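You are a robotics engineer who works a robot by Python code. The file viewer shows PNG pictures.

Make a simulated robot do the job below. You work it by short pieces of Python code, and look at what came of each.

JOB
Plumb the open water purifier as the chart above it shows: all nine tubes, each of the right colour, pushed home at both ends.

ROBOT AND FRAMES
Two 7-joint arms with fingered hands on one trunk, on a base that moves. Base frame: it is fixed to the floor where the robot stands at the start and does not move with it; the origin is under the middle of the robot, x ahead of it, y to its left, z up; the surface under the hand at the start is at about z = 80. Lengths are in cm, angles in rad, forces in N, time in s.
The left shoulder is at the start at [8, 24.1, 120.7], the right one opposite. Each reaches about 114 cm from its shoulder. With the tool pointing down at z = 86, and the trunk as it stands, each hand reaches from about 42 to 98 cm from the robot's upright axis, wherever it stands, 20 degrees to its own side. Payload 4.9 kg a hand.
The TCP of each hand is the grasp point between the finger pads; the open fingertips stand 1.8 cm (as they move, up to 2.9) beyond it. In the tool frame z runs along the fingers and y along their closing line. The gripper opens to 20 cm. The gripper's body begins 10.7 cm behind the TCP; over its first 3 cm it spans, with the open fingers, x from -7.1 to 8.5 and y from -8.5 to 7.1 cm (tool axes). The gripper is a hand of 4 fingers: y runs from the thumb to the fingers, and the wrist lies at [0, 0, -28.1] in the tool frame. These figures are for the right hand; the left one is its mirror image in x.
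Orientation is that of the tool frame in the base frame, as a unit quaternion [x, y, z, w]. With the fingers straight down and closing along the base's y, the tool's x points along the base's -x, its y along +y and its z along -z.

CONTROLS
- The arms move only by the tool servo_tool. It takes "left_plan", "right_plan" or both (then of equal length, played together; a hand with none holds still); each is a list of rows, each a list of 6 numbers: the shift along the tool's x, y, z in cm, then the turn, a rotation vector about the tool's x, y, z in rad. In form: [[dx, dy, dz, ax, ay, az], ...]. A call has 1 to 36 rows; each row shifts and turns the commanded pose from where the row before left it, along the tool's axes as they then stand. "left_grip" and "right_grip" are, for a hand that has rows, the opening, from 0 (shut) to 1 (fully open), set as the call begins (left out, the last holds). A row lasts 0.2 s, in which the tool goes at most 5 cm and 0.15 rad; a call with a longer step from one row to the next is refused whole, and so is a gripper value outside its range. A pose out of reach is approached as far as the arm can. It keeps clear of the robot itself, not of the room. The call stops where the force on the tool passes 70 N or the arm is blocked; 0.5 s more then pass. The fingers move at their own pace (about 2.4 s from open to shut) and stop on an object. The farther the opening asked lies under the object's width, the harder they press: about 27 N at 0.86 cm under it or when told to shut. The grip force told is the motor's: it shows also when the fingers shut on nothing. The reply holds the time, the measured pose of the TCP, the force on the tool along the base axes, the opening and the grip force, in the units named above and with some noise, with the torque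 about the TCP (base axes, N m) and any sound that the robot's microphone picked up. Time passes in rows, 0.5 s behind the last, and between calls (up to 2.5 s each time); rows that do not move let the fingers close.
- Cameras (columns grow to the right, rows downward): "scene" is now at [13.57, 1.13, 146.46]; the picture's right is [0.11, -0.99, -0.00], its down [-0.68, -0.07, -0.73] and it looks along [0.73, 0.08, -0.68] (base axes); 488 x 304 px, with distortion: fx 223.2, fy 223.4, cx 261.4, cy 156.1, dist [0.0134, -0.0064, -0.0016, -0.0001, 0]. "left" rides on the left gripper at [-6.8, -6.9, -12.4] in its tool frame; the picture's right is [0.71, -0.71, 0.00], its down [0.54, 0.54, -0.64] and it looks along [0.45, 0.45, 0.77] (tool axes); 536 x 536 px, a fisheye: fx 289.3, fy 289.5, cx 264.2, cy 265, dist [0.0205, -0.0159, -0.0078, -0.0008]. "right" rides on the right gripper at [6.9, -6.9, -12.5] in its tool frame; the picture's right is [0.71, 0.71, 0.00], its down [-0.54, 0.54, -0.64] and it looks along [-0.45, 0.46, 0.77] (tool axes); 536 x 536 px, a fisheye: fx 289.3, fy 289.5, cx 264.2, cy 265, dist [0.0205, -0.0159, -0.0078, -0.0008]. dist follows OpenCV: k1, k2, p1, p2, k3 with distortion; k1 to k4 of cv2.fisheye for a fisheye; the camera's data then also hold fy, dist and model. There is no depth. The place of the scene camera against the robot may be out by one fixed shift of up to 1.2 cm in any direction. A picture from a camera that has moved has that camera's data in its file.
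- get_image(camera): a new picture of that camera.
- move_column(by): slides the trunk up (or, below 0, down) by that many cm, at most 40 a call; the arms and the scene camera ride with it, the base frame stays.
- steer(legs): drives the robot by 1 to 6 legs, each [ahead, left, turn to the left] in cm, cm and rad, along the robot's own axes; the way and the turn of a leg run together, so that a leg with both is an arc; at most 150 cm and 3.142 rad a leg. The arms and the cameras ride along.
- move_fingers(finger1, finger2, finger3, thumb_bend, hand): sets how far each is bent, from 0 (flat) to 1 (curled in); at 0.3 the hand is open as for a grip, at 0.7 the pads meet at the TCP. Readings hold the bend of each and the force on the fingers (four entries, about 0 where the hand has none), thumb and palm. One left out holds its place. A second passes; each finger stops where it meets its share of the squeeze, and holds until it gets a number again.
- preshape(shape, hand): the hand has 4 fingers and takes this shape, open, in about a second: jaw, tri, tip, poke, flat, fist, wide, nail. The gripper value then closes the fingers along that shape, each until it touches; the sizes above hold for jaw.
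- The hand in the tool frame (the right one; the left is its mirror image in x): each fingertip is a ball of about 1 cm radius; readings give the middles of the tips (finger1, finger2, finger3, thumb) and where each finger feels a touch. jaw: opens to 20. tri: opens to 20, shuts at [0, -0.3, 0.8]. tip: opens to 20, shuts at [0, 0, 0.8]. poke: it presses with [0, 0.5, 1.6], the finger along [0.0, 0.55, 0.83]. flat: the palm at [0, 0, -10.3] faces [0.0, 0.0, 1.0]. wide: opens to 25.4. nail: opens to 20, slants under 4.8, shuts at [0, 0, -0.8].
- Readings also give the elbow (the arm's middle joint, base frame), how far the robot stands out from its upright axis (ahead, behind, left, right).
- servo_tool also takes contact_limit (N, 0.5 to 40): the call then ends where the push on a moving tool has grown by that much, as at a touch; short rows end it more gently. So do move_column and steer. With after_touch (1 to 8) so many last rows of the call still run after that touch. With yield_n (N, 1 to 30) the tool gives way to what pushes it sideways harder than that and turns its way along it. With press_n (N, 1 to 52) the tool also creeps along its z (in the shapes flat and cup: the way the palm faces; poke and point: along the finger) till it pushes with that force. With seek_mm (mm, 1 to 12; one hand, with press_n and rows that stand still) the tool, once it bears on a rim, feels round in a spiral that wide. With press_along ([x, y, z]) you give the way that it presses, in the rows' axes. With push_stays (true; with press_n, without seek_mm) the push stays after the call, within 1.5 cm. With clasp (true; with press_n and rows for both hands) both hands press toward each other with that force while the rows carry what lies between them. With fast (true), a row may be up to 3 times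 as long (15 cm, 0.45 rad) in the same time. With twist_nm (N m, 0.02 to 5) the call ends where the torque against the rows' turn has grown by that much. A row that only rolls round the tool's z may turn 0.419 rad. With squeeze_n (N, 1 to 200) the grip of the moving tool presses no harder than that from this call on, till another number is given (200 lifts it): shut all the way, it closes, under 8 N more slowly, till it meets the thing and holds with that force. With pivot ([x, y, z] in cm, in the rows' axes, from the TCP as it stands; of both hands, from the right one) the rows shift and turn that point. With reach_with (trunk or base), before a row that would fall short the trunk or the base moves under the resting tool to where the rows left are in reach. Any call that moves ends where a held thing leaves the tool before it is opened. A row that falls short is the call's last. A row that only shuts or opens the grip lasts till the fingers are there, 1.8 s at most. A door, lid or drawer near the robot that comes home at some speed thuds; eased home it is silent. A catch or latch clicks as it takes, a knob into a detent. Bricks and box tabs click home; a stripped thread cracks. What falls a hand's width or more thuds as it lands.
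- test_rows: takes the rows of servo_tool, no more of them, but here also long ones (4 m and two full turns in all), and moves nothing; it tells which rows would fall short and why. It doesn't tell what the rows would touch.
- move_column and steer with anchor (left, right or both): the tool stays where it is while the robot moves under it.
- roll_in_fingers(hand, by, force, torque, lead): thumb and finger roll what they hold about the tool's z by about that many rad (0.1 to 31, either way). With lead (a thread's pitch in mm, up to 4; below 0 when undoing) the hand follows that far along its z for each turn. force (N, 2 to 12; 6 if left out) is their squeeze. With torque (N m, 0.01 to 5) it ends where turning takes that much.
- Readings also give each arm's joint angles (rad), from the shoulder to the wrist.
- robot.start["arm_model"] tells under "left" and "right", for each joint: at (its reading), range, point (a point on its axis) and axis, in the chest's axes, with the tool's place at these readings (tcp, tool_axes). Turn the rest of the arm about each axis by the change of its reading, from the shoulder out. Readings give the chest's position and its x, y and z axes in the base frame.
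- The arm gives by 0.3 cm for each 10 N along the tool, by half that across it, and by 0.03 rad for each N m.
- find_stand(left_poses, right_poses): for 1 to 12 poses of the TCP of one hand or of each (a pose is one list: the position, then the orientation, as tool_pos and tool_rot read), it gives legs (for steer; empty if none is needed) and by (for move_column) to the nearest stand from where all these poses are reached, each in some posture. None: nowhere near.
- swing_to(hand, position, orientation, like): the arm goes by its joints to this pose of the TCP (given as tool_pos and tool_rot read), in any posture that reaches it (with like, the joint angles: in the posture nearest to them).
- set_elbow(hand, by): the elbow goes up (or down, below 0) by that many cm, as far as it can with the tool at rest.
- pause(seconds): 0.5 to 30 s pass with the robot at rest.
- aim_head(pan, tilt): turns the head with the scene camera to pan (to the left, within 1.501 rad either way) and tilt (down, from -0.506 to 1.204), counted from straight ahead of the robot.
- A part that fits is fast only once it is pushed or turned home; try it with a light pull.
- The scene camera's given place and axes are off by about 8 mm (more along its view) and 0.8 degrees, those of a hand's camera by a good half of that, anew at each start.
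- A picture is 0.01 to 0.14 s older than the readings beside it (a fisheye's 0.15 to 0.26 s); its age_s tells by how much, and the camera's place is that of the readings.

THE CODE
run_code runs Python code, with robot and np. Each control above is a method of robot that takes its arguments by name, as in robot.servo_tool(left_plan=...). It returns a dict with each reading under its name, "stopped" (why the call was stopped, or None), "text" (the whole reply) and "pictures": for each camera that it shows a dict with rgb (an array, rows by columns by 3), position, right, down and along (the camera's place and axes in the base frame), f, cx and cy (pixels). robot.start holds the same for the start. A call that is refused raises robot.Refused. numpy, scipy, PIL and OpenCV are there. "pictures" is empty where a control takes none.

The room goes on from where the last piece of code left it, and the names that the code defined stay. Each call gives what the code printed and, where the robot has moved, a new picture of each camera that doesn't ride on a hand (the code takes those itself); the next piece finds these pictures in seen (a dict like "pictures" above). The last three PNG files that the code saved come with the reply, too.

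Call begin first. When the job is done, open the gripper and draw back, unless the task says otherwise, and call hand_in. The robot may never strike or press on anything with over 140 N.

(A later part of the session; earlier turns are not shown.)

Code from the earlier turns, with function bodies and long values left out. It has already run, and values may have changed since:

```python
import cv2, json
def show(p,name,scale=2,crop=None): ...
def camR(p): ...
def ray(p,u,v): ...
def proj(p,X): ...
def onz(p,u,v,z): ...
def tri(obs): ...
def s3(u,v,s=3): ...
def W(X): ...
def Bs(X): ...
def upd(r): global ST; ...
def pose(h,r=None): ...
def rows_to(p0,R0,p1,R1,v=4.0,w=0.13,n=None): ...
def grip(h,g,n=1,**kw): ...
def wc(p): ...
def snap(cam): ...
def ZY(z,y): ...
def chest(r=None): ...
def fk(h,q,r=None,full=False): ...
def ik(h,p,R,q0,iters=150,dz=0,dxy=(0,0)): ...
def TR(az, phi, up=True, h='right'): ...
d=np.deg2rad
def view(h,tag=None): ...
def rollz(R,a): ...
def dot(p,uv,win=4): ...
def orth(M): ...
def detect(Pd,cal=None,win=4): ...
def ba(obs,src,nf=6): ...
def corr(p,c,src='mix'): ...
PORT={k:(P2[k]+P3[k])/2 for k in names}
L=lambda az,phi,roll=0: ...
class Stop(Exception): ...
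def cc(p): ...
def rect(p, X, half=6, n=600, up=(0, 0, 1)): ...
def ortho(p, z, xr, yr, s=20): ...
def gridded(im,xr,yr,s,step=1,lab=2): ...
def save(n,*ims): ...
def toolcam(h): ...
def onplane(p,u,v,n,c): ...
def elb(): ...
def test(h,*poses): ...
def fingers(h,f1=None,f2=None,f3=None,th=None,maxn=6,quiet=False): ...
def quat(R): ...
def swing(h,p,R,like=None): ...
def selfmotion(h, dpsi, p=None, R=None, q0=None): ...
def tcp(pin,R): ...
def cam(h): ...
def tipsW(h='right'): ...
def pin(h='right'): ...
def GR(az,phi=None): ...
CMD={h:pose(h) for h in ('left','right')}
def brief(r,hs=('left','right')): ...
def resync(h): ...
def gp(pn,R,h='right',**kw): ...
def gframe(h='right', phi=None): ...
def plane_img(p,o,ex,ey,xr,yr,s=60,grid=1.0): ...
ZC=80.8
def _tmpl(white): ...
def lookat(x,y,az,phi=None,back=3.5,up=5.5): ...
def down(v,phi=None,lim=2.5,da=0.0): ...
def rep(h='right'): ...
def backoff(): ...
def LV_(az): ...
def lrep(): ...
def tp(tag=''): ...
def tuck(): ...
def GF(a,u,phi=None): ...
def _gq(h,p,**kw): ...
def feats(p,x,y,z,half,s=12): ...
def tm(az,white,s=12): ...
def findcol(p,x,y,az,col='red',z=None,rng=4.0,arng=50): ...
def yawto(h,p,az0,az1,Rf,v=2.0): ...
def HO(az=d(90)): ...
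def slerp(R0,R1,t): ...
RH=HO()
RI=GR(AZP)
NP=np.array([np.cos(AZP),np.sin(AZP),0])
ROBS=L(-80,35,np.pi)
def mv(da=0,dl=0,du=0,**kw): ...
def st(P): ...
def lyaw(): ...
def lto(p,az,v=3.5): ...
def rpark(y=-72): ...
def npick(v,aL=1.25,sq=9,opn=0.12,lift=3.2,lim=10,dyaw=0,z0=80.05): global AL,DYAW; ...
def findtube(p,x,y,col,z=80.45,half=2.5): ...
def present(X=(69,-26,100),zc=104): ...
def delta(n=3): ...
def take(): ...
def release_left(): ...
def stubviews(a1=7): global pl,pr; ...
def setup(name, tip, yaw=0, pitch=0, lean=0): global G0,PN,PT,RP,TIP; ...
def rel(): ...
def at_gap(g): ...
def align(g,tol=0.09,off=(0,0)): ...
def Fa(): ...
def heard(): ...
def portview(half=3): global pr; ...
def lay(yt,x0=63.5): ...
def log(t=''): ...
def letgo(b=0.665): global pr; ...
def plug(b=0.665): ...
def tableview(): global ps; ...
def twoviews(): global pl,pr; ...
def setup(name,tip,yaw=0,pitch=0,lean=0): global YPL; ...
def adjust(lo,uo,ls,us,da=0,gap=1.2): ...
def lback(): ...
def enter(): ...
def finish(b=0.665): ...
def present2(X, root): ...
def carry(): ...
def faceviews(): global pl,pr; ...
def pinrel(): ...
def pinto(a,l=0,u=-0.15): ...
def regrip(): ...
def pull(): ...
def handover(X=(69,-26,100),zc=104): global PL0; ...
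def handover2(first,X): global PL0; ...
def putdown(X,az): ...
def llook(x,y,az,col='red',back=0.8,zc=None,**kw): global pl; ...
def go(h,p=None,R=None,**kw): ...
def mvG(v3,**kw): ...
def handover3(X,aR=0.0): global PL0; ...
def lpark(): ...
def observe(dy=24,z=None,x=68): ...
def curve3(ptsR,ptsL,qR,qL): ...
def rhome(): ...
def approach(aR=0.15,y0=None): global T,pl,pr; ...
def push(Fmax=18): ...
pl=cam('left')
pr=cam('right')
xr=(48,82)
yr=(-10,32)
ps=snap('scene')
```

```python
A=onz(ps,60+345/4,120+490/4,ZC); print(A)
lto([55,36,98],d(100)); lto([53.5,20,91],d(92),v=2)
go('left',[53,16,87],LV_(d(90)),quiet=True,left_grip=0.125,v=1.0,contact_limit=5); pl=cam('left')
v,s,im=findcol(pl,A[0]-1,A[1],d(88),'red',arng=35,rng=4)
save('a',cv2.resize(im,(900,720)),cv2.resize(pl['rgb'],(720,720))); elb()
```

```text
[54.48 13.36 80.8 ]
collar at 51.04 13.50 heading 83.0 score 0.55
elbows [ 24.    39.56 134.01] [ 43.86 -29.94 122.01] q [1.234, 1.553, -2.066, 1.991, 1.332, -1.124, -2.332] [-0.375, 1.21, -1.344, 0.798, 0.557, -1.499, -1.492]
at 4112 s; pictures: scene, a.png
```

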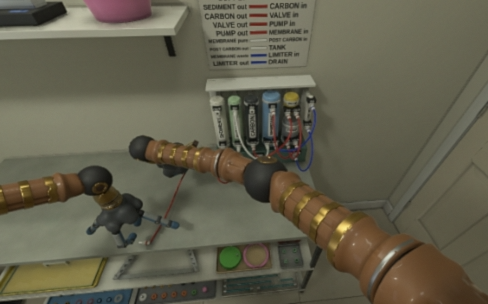

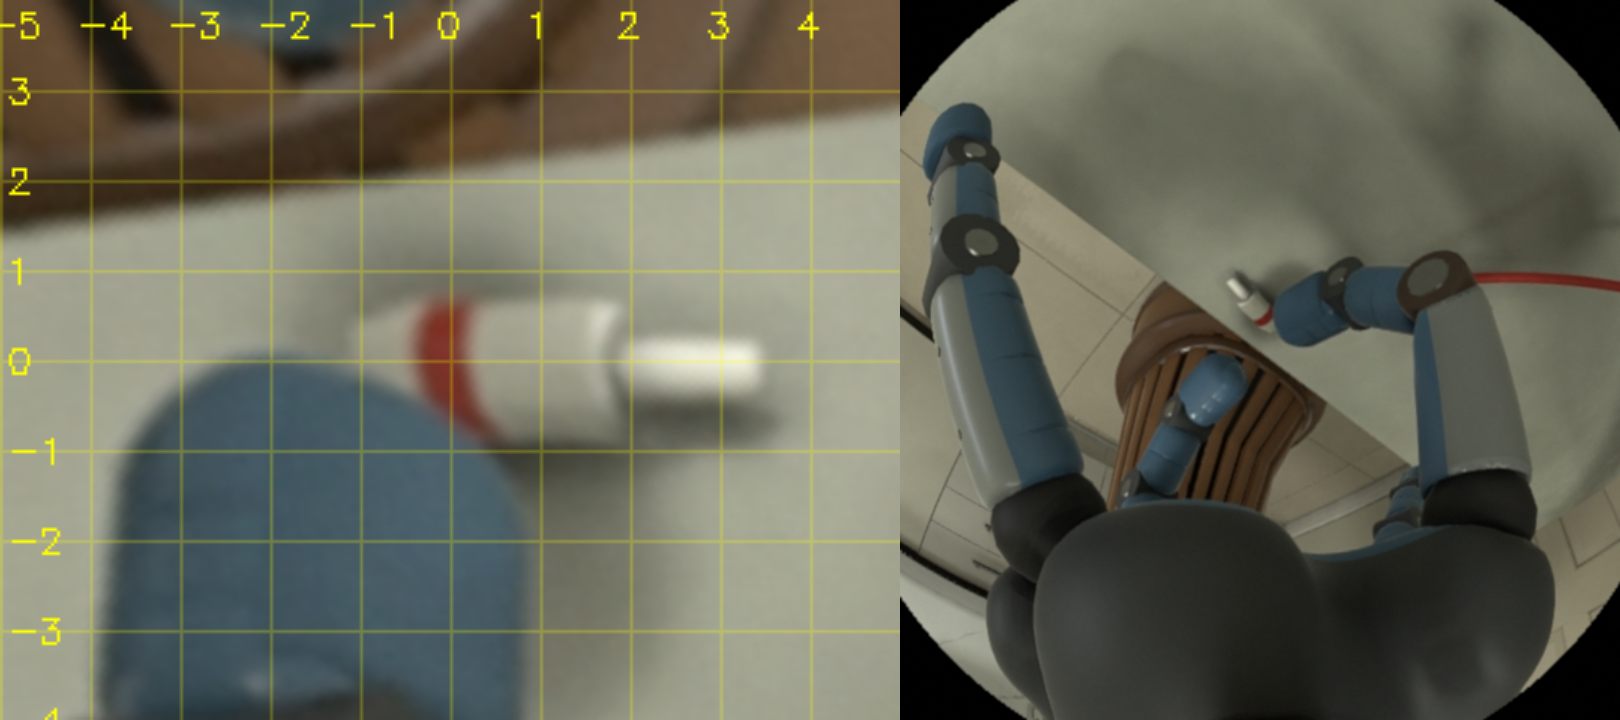

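```python
gp([82.5,0,91.5],GR(d(-25)),v=0.5,quiet=True,contact_limit=4)
go('left',[53,13,87.5],LV_(d(95)),quiet=True,v=1.0,contact_limit=5); pl=cam('left')
v,s,im=findcol(pl,53.5,12.5,d(100),'red',arng=35,rng=4)
save('a',cv2.resize(im,(900,720)),cv2.resize(pl['rgb'],(720,720))); print(delta(2))
```

```text
collar at 53.79 13.22 heading 84.0 score 0.78
(array([-0.02, -0.26]), np.float64(2.66))
at 4118 s; pictures: scene, a.png
```

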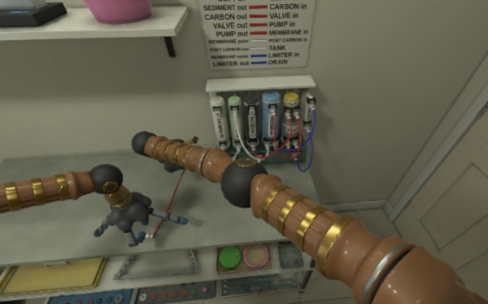

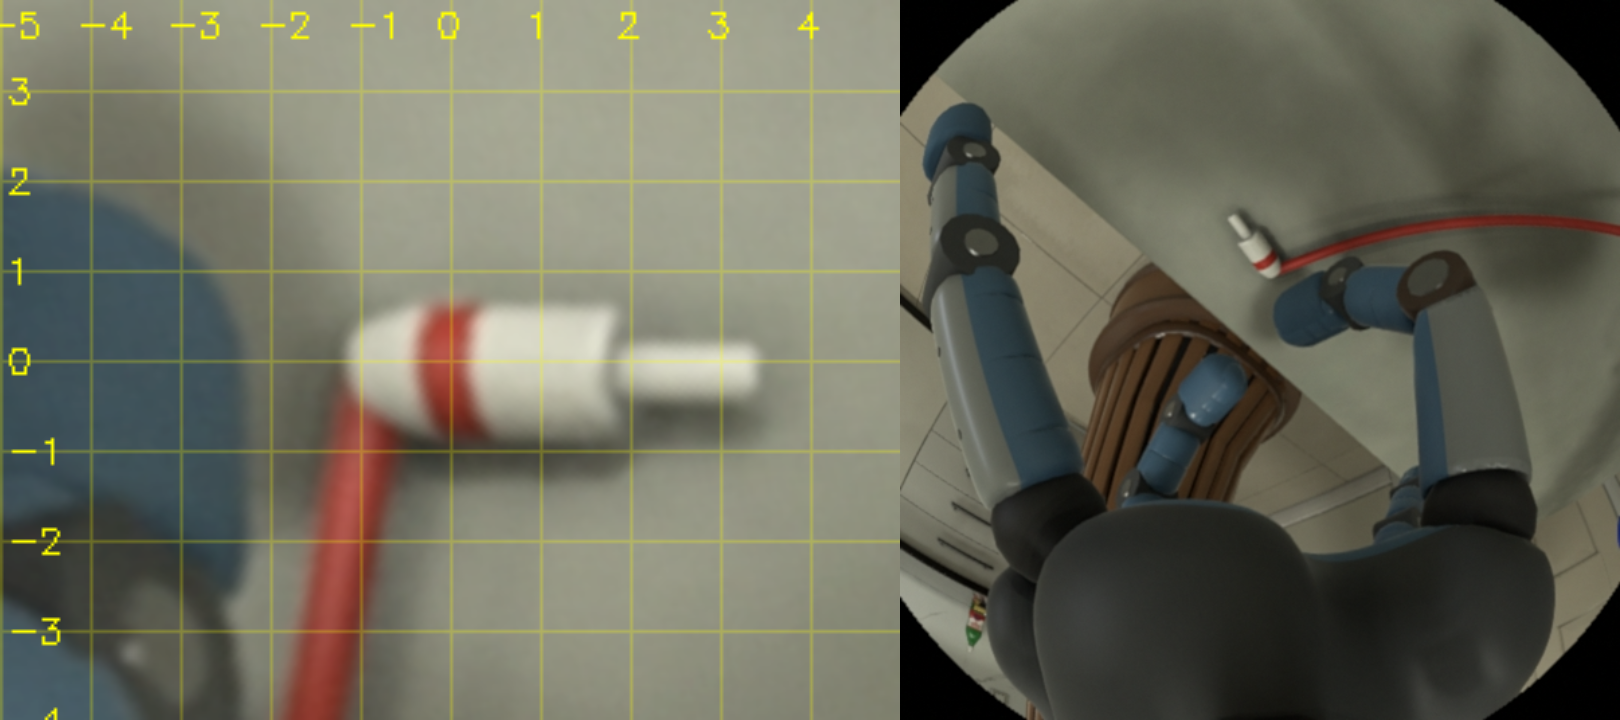

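```python
v[0]+=0.08
npick(v,aL=1.25)
def span():
    o,G=gframe(); a=np.array([np.cos(lyaw()),np.sin(lyaw()),0]); return np.linalg.norm((o-1.2*G[:,0])-(pose('left')[0]+[0,0,0.7]-2.4*a))
go('left',[58,13.5,87],LV_(d(90)),v=1,quiet=True,contact_limit=4); print(span())
gp([75,-6,98],RI,v=1,w=0.08,quiet=True,contact_limit=4); print(span())
go('left',[61,11,94],v=1,quiet=True,contact_limit=4); print(span())
gp([73,-12.5,105.5],RI,v=1,quiet=True,contact_limit=4); print(span())
lrep(); print(delta(2))
pl=cam('left'); pr=cam('right'); save('a',cv2.resize(pl['rgb'],(720,720)),cv2.resize(pr['rgb'],(720,720)))
```

```text
L tcp [54.   14.45 80.26] tips [ 0.05  2.08 -0.83] [-0.07 -2.13 -0.78] w 2.42 touch [[-0.07, 2.04, 0.13], [-0.02, -2.17, 0.11]] ff [0.1, 1.7, 0.1, 0.1] F [-0.73  0.35  2.5 ]
 L tcp [54.   14.42 80.01] tips [-0.01  1.4  -0.83] [ 0.04 -1.46 -0.85] w 1.13 touch [[-13.95, 0.0, 0.11], [-0.05, 0.59, -0.79], [13.68, 0.02, 0.25], [-0.01, -0.64, -0.82]] ff [2.0, 6.2, 3.2, 0.0] F [-0.41 -1.23  5.2 ]
 L tcp [54.15 14.52 83.3 ] tips [-0.01  1.4  -0.83] [ 0.04 -1.38 -0.89] w 1.11 touch [[0.02, 0.71, -0.68], [0.05, -0.71, -0.77]] ff [0.1, 7.1, 0.0, 0.0] F [ 0.25 -0.51 -0.2 ]
 AL 1.2
26.09193346273434
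25.50587160490267
19.599017960314622
26.027583112575343
 L tcp [61.04 10.93 94.05] tips [ 0.06  1.44 -0.86] [ 0.04 -1.38 -0.89] w 1.03 touch [[0.0, 0.69, -0.68], [-0.05, -0.69, -0.81]] ff [0.1, 6.7, 0.1, 0.0] F [-0.73  0.35  0.  ]
(array([-0.09, -0.26]), np.float64(2.66))
at 4146 s; pictures: scene, a.png
```

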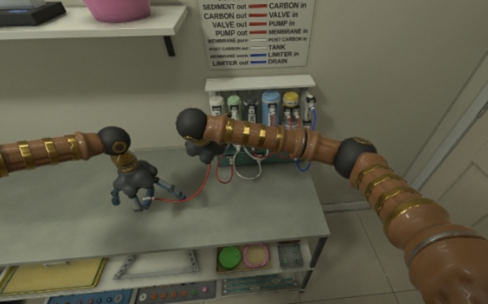

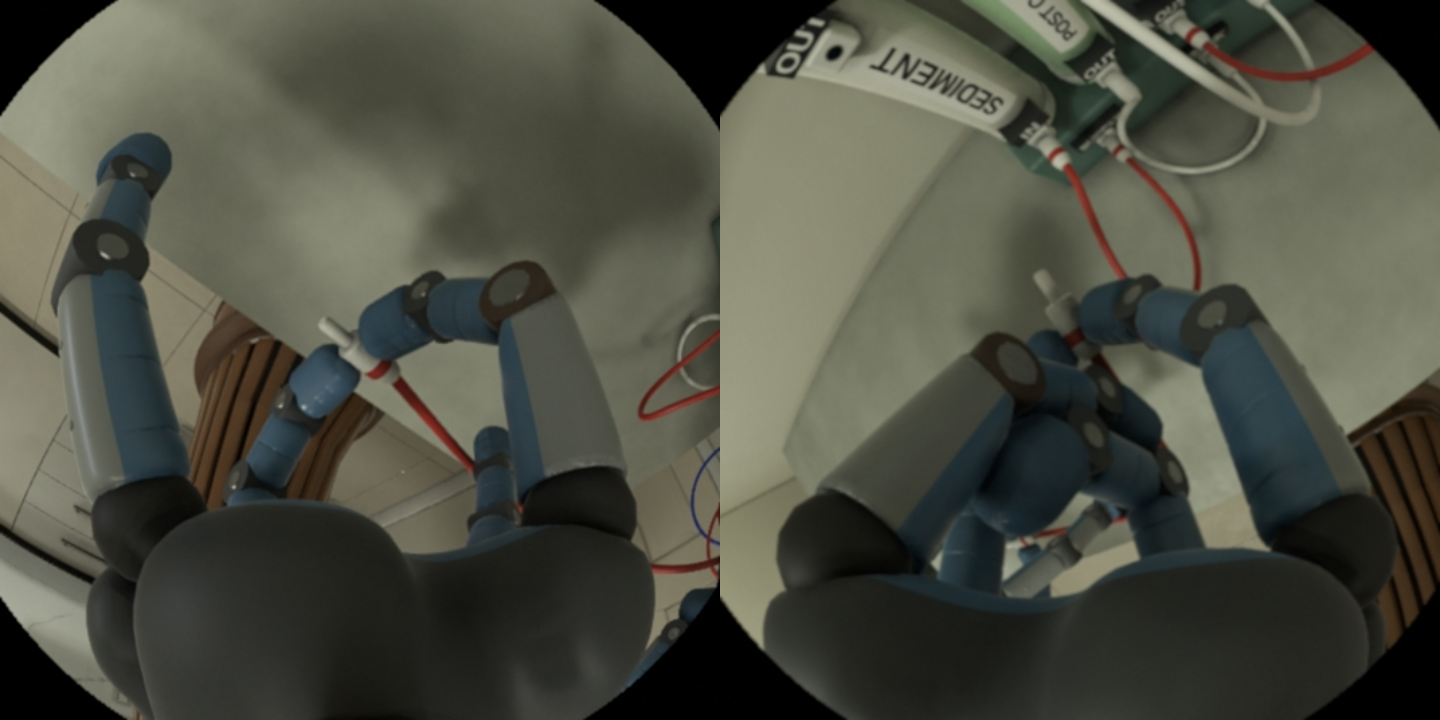

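```python
go('left',[66,9,103],v=1,quiet=True,contact_limit=4); print(span())
gp(at_gap(5.0),RP,v=1,w=0.08,quiet=True,contact_limit=4); print(span())
RL2=slerp(LV_(d(90)),ROBS,0.8)
go('left',[70,7,111],RL2,v=1,w=0.08,quiet=True,contact_limit=4); lrep()
gp(at_gap(1.2),RP,v=0.8,quiet=True,contact_limit=5); align(1.2); log('carried')
save('a',twoviews()); save('b',cv2.resize(pl['rgb'],(720,720)),cv2.resize(pr['rgb'],(720,720))); print(delta(2)); elb()
```

```text
19.9641953107791
25.993496666261088
 L tcp [ 70.18   6.99 110.95] tips [ 0.06  1.44 -0.86] [ 0.04 -1.38 -0.89] w 1.02 touch [[-0.04, 0.67, -0.66], [0.05, -0.75, -0.69]] ff [0.1, 6.6, 0.1, 0.0] F [0.38 0.19 0.2 ]
  carried rel [ 1.22 -0.04 -0.08] F 0.4 ff [8.2, 7.9] tip [1.25, -0.06, 0.49] 
rel [ 1.21 -0.04 -0.09] camL [-10.34  37.23   2.81] camR [-5.04 -7.37 14.7 ]
(array([-0.01, -0.34]), np.float64(2.76))
elbows [ 26.66  37.62 129.47] [ 49.97 -55.47 127.29] q [1.169, 1.388, -1.501, 1.573, 2.065, -1.26, -2.712] [0.234, 1.321, -1.346, 1.581, 0.7, -1.485, -2.033]
at 4166 s; pictures: scene, a.png, b.png
```

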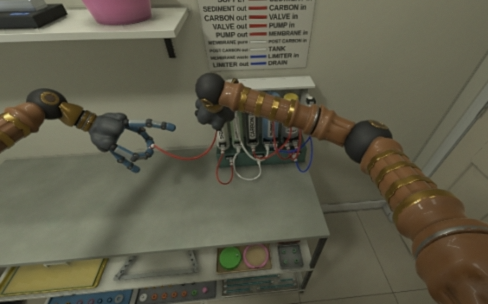

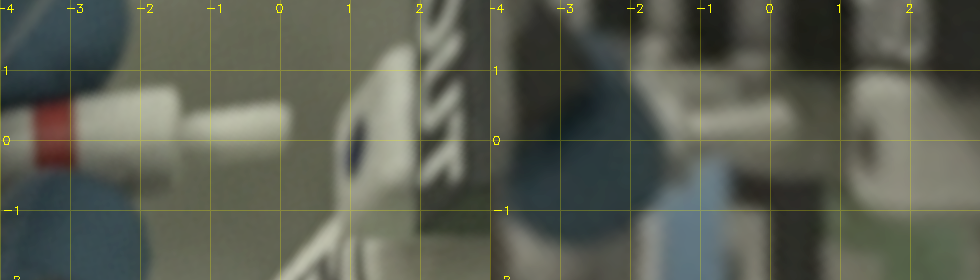

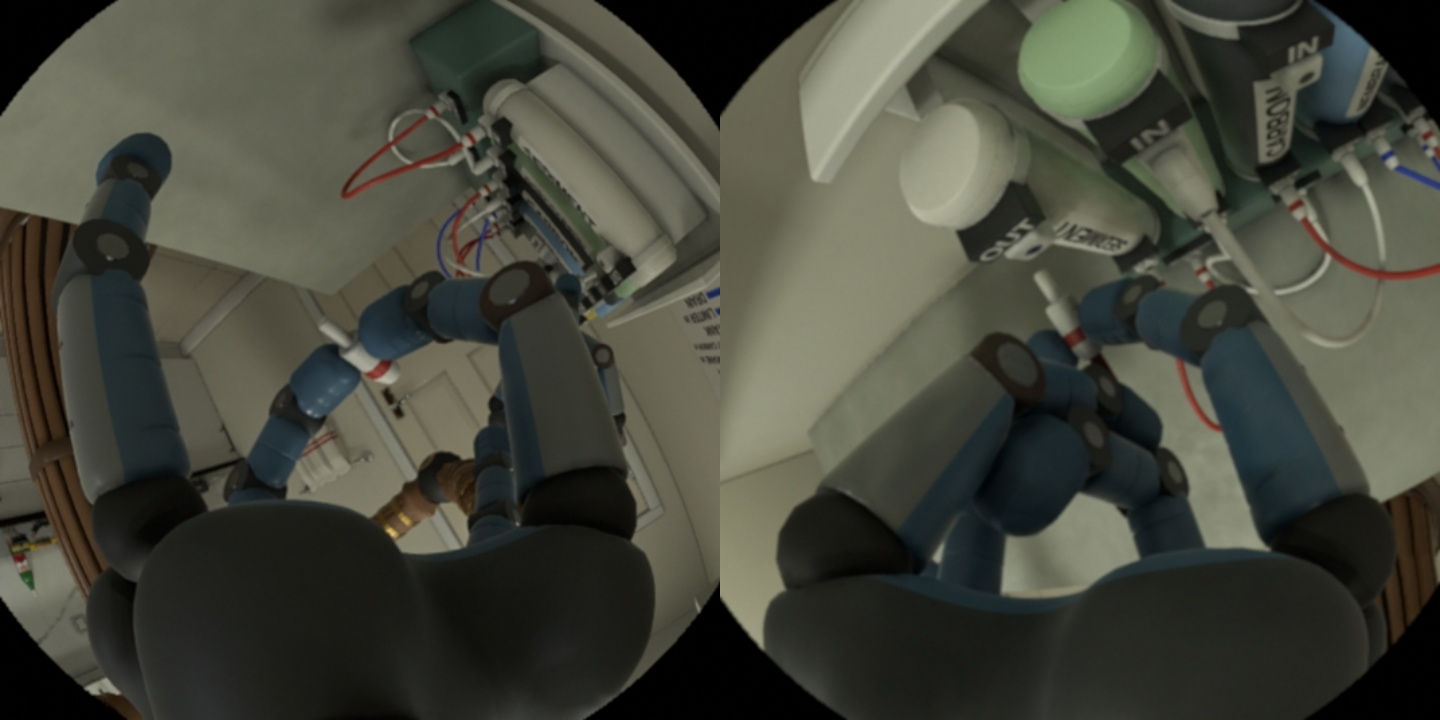

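```python
adjust(0.18,0.32,3.5,7,da=0.12); save('a',twoviews())
```

```text
tip [ 3.3  -0.09  0.11] yaw,pitch [-7.4  2.1  0. ]
rel [1.34 0.01 0.06] camL [-10.22  37.27   2.95] camR [-3.42 -7.21 15.  ]
at 4168 s; pictures: scene, a.png
```

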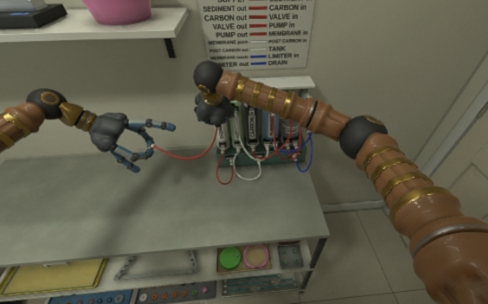

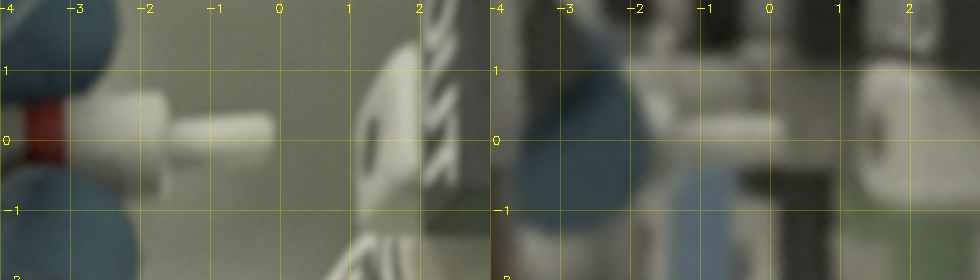

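```python
i1=plug(); save('a',i1); save('b',cv2.resize(pr['rgb'],(720,720))); lrep()
```

```text
touch rel [-0.57  0.06 -0.04] F 1.0 ff [8.4, 8.5] tip [1.27, 0.08, 0.49] 
  push rel [-2.07 -0.14 -0.27] F 10.4 ff [10.7, 11.3] tip [1.13, 0.6, 0.36] ['heard: snap']
  pull rel [-1.48  0.07  0.02] F -6.1 ff [6.2, 8.1] tip [1.14, -0.05, 0.5] 
 L tcp [ 70.09   7.   110.98] tips [ 0.06  1.44 -0.86] [ 0.04 -1.38 -0.89] w 1.02 touch [[0.0, 0.74, -0.64], [-0.02, -0.64, -0.66]] ff [0.0, 6.7, 0.0, 0.1] F [-0.25  0.51 -0.4 ]
at 4197 s; pictures: scene, a.png, b.png
```

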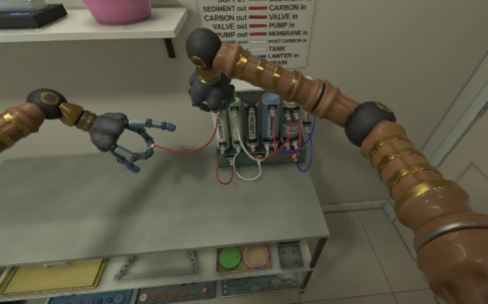

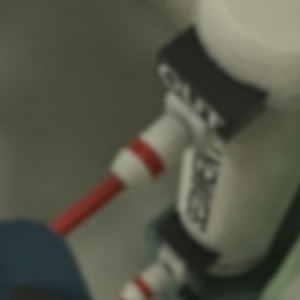

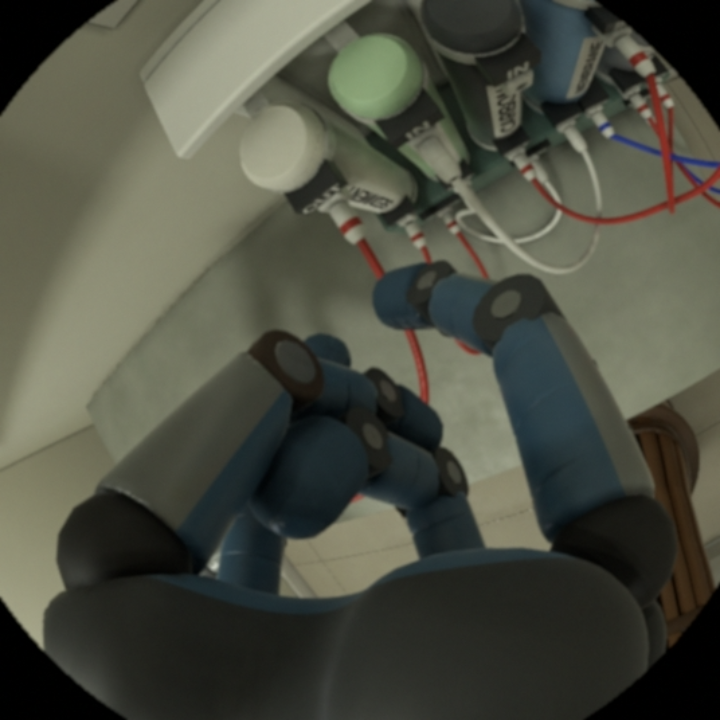

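```python
gp([70,-36,121],RI,v=2,quiet=True,contact_limit=6); fingers('right',0.635,None,0.635,None,quiet=True)
DYAW=0
go('left',[65,3,109],slerp(RL2,LV_(d(90)),0.6),v=1,w=0.08,quiet=True,contact_limit=4); go('left',[64,0,109],LV_(d(90)),v=1,w=0.08,quiet=True,contact_limit=4); go('left',[64,0,109],quiet=True); lrep()
PL0=pose('left')[0]; im=approach(0.0); save('a',im); save('b',cv2.resize(pl['rgb'],(720,720)),cv2.resize(pr['rgb'],(720,720)))
```

```text
L tcp [ 64.02  -0.02 109.03] tips [ 0.06  1.44 -0.86] [ 0.04 -1.38 -0.89] w 1.02 touch [[0.0, 0.77, -0.63], [-0.06, -0.7, -0.71]] ff [0.0, 6.8, 0.0, 0.1] F [-0.57 -0.44  0.5 ]
at 4236 s; pictures: scene, a.png, b.png
```

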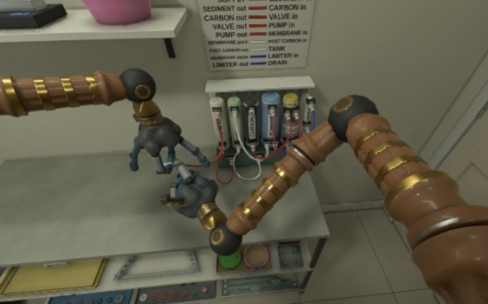

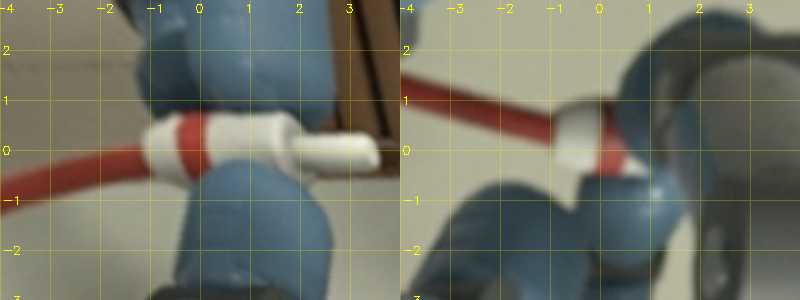

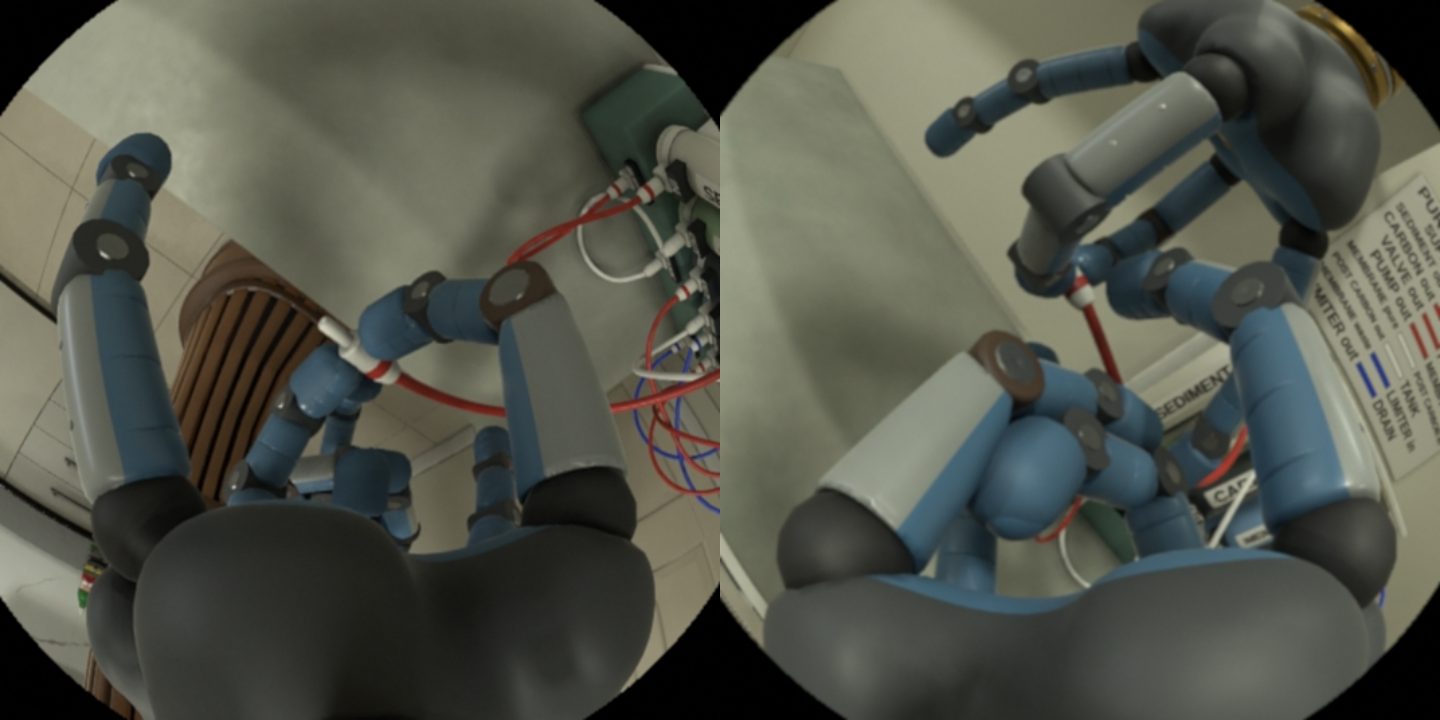

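```python
take(); release_left(); save('b',*stubviews(4.5))
```

```text
delta(a,u) [ 0.07 -0.16] sep 2.84 pin-left [-0.11 -1.32  0.61] [5.4, 0.0, 5.9]
 delta [ 0.05 -0.11] sep 2.71 [8.6, 0.0, 8.6]
at 4255 s; pictures: scene, b.png
```

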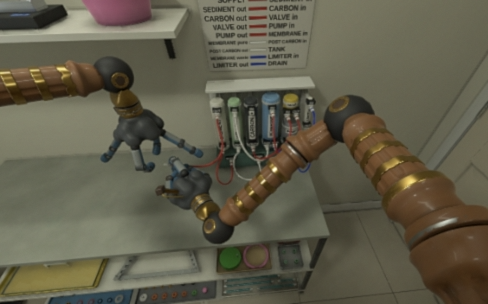

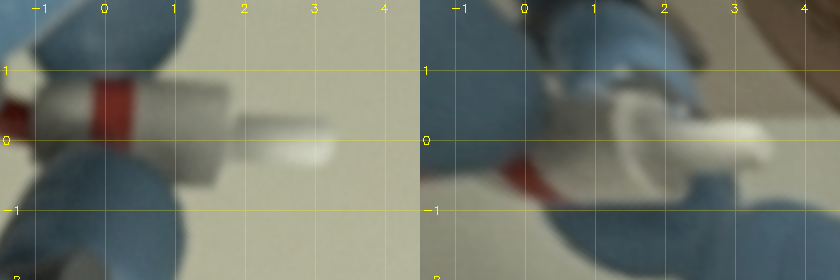

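```python
p=CMD['left'][0]; go('left',p+[-1,5,7],v=3,quiet=True); lto([62,20,116],d(95))
setup('CARBi',[3.27,0.03,-0.07],yaw=-4,pitch=-2,lean=0)
R0_=CMD['right'][1]; E=at_gap(4.0); print(E)
gp([65,-12,113],slerp(R0_,RP,0.3),v=1.0,w=0.1,contact_limit=5); gp([67,-24,116],slerp(R0_,RP,0.75),v=1.0,w=0.1,contact_limit=5); gp([72,-28,115],RP,v=1.0,w=0.1,contact_limit=5)
gp(E,RP,v=1.0,contact_limit=5); gp(at_gap(1.2),RP,v=0.8,quiet=True,contact_limit=6); align(1.2); log('carried')
observe(dy=31,x=69,z=119)
save('a',twoviews()); save('b',cv2.resize(pl['rgb'],(720,720)),cv2.resize(pr['rgb'],(720,720))); print(delta(2)); elb()
```

```text
[ 80.41 -28.52 112.53]
R pin=[ 65.11 -12.   112.81] z=[ 0.94  0.29 -0.18] F=[ 0.16 -0.16  0.  ] ff=[8.5, 0.0, 8.6, 0.0] el=[ 50. -59. 130.]  
R pin=[ 67.06 -23.93 116.05] z=[ 0.79  0.04 -0.61] F=[-0.03 -0.09 -0.1 ] ff=[8.5, 0.1, 8.4, 0.0] el=[ 46. -65. 122.]  
R pin=[ 71.9  -27.91 114.87] z=[ 0.58  0.06 -0.81] F=[ 0.32 -0.63  0.9 ] ff=[8.5, 0.0, 8.5, 0.0] el=[ 45. -65. 120.]  
R pin=[ 80.33 -28.55 112.72] z=[ 0.59  0.05 -0.81] F=[ 0.44 -0.57  0.1 ] ff=[8.6, 0.0, 8.5, 0.1] el=[ 45. -64. 120.]  
  carried rel [ 1.29 -0.03 -0.03] F -0.2 ff [8.6, 8.4] tip [1.17, 0.04, 0.62] 
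rel [ 1.29 -0.02 -0.04] camL [-12.04  47.78   7.78] camR [-4.88 -7.1  14.85]
(array([-0.12, -0.06]), np.float64(2.71))
elbows [ 25.5   38.32 129.57] [ 45.95 -63.23 120.49] q [1.203, 1.386, -1.422, 1.66, 2.206, -1.197, -2.639] [0.426, 1.155, -1.173, 1.723, 0.639, -1.632, -2.229]
at 4295 s; pictures: scene, a.png, b.png
```

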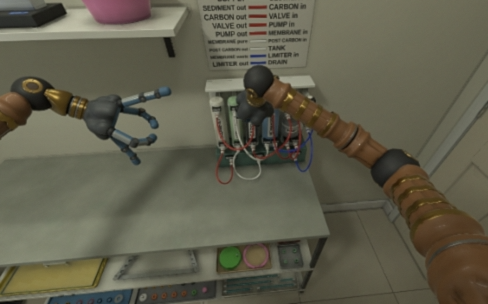

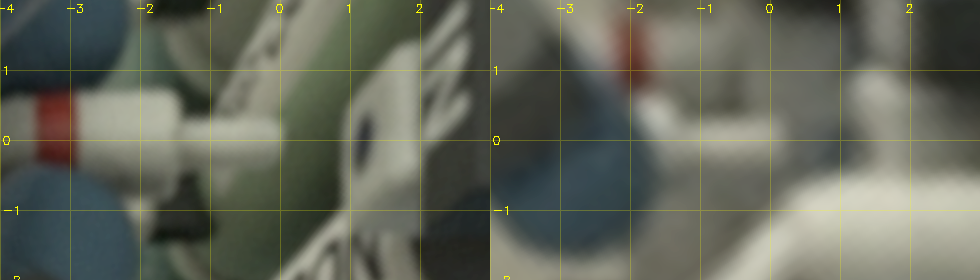

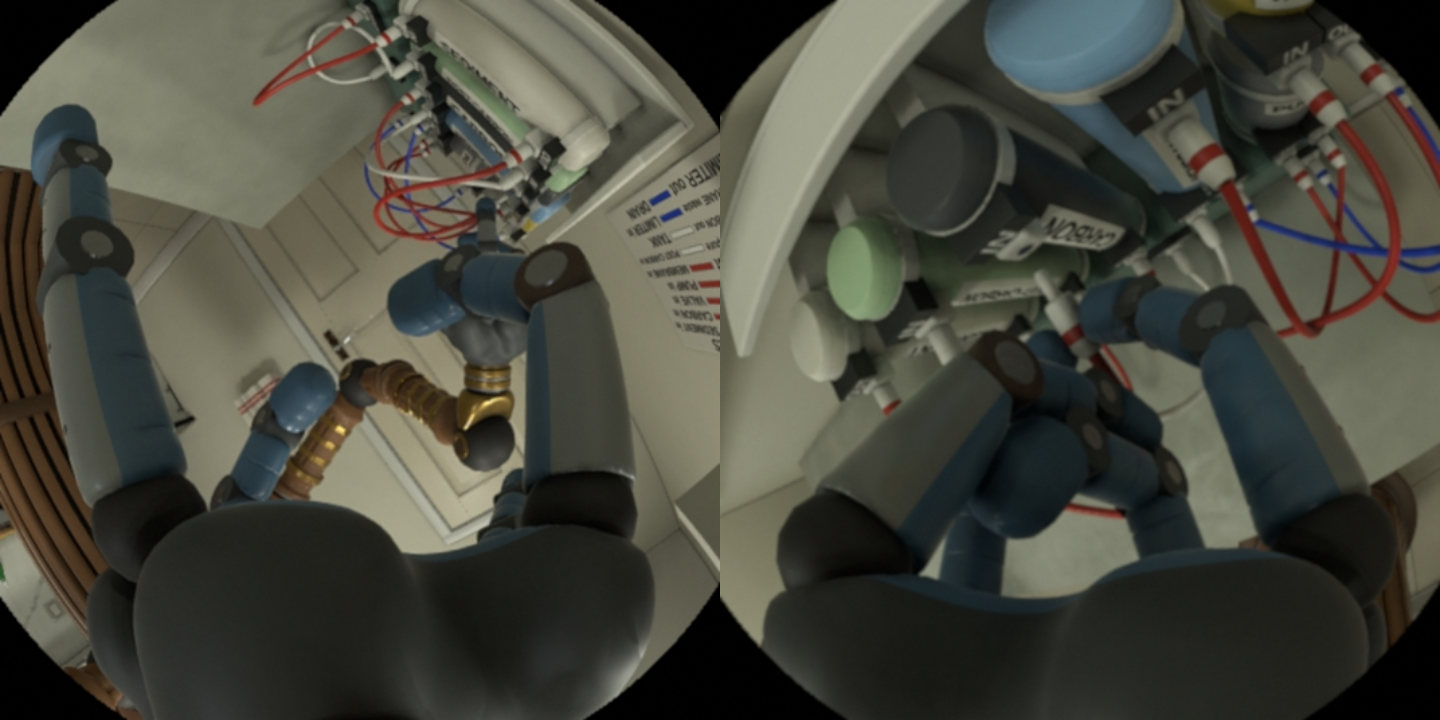

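```python
i1=plug(); save('a',i1); save('b',cv2.resize(pr['rgb'],(720,720)))
```

```text
touch rel [-0.57 -0.22  0.02] F 1.2 ff [9.0, 8.4] tip [1.19, 0.13, 0.62] 
  push rel [-2.9  -0.27 -0.74] F 12.5 ff [12.5, 8.4] tip [1.18, 0.67, 0.49] 
  regrip [-2.08 -0.23 -0.13] (array([-0.06,  0.08]), np.float64(2.76))
  push rel [-1.75 -0.21 -0.05] F 8.9 ff [10.8, 11.5] tip [1.41, 0.49, 0.4] ['heard: snap']
  pull rel [-1.14 -0.05  0.15] F -5.7 ff [6.6, 8.7] tip [1.4, -0.14, 0.48]
at 4339 s; pictures: scene, a.png, b.png
```

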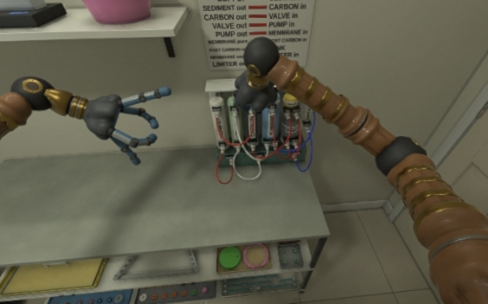

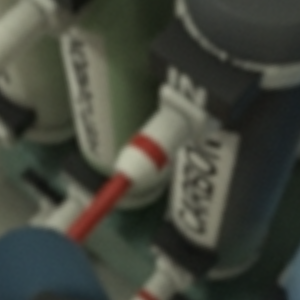

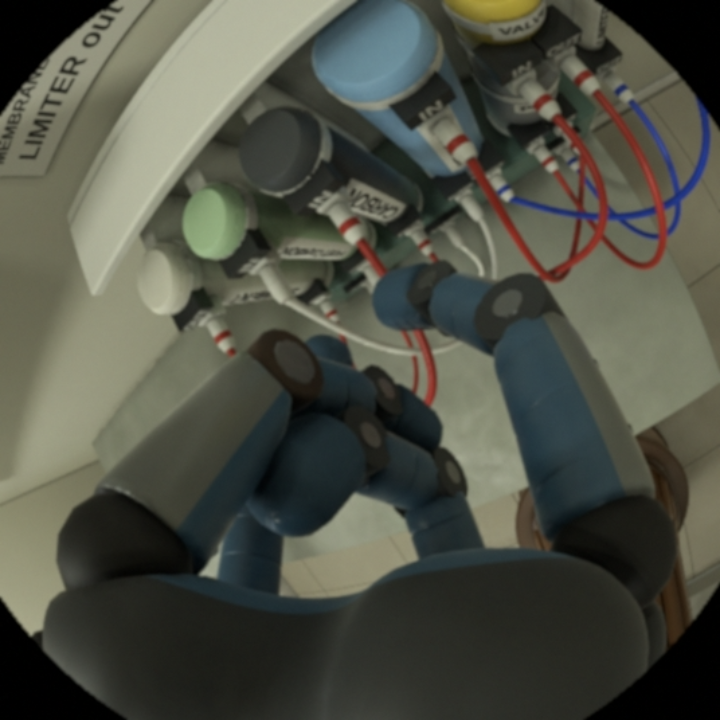

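```python
PICS=[]
def shot(h):
    p=cam(h); PICS.append(p); return p
shot('left'); 
gp([72,-22,122],GR(d(0),d(45)),v=2,quiet=True,contact_limit=5); shot('right')
gp([72,-40,122],GR(d(0),d(45)),v=2,quiet=True,contact_limit=5); shot('right')
gp([68,-56,112],GR(d(25),d(40)),v=2,quiet=True,contact_limit=5); shot('right')
gp([72,-63,100],GR(d(35),d(35)),v=2,quiet=True,contact_limit=5); shot('right')
gp([74,-64,90],GR(d(35),d(35)),v=2,quiet=True,contact_limit=5); shot('right')
save('a',*[cv2.resize(p['rgb'],(536,536)) for p in PICS[1:4]]); save('b',*[cv2.resize(p['rgb'],(536,536)) for p in PICS[4:6]+PICS[:1]])
```

```text
at 4376 s; pictures: scene, a.png, b.png
```

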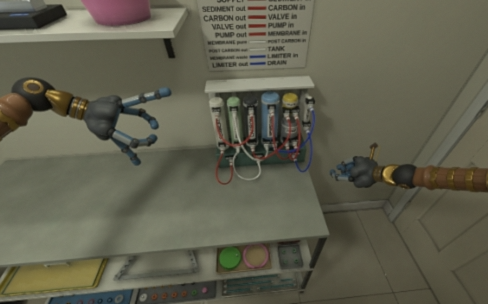

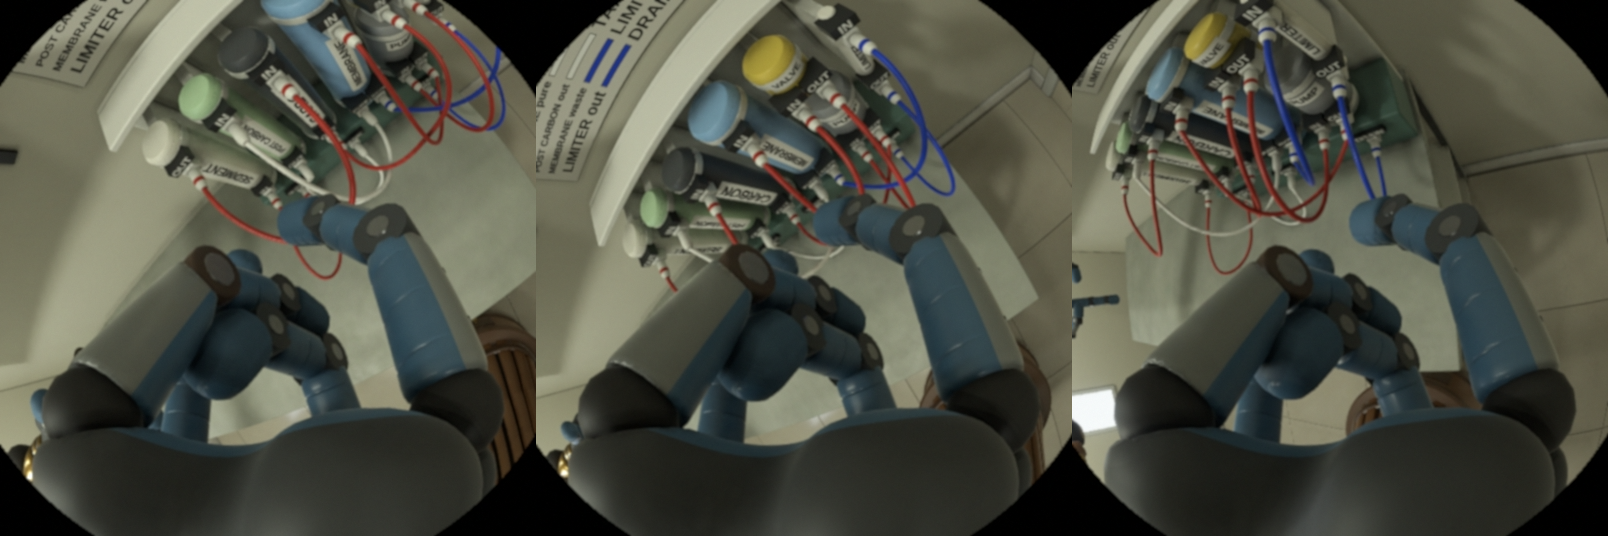

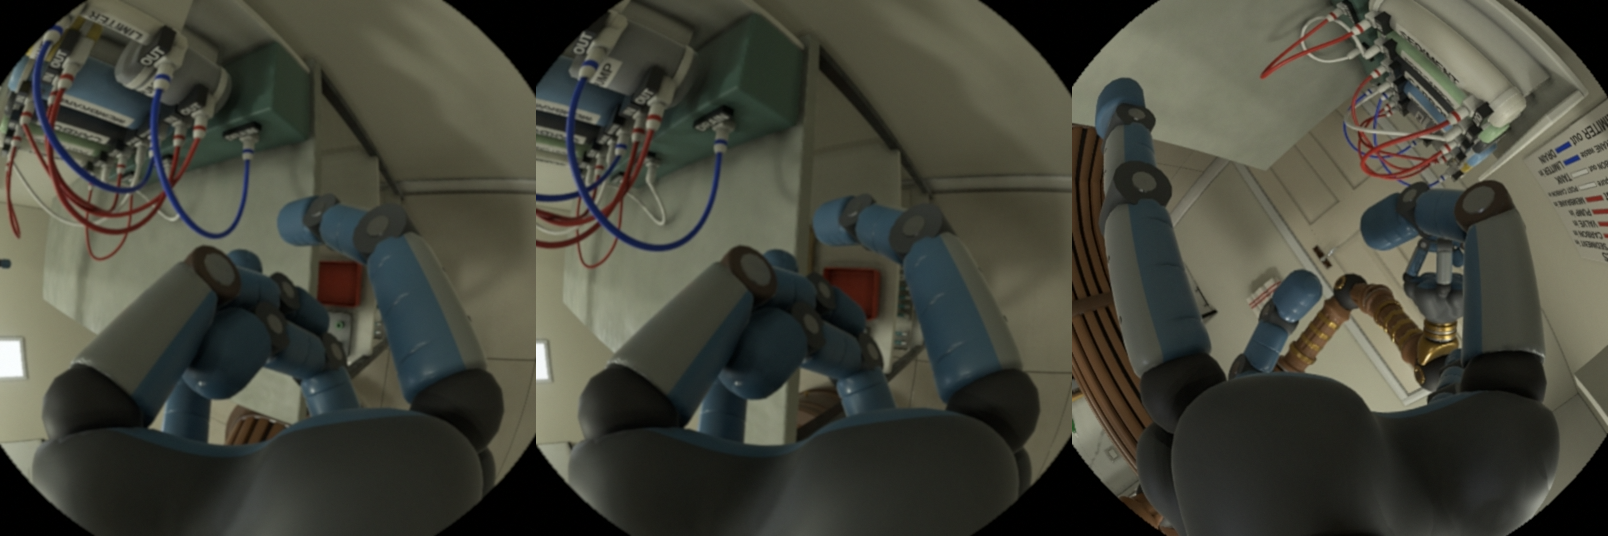

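```python
gp([64,-58,98],GR(d(15),d(40)),v=2,quiet=True,contact_limit=5)
gp([66,-40,92],GR(d(10),d(35)),v=2,quiet=True,contact_limit=5); shot('right')
gp([65,-27,92],GR(d(5),d(35)),v=2,quiet=True,contact_limit=5); shot('right')
gp([64,-15,97],GR(d(0),d(35)),v=2,quiet=True,contact_limit=5); shot('right')
gp([63,-30,102],RI,v=2,quiet=True,contact_limit=5); rpark(-76)
go('left',[72,6,112],ROBS,quiet=True,v=2); shot('left'); go('left',[72,6,96],ROBS,quiet=True,v=2,contact_limit=5); shot('left')
def portcrop(p,P):
    c=p['position']-P; side=np.cross(c,NP); side/=np.linalg.norm(side)
    return plane_img(p,P,NP,side,(-4,2),(-2,2),s=40,grid=1.0)
rows_=[]
for n,P in PORT.items():
    sc=[]
    for i,p in enumerate(PICS):
        c=p['position']-P; D=np.linalg.norm(c); s=np.linalg.norm(np.cross(c/D,NP)); off=np.arccos(-c@p['along']/D)
        uv=proj(p,P[None])[0]
        ok=off<d(53) and 10<uv[0]<526 and 10<uv[1]<526
        sc.append(s/D if ok else 0)
    b=np.argsort(sc)[::-1][:3]; ims=[portcrop(PICS[i],P) for i in b]
    cv2.putText(ims[0],n,(20,152),0,0.6,(0,255,255),2); rows_.append(np.hstack(ims))
save('a',np.vstack(rows_[:5]),np.vstack(rows_[5:10])); save('b',np.vstack(rows_[10:14]),np.vstack(rows_[14:18]))
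```

```text
at 4443 s; pictures: scene, a.png, b.png
```

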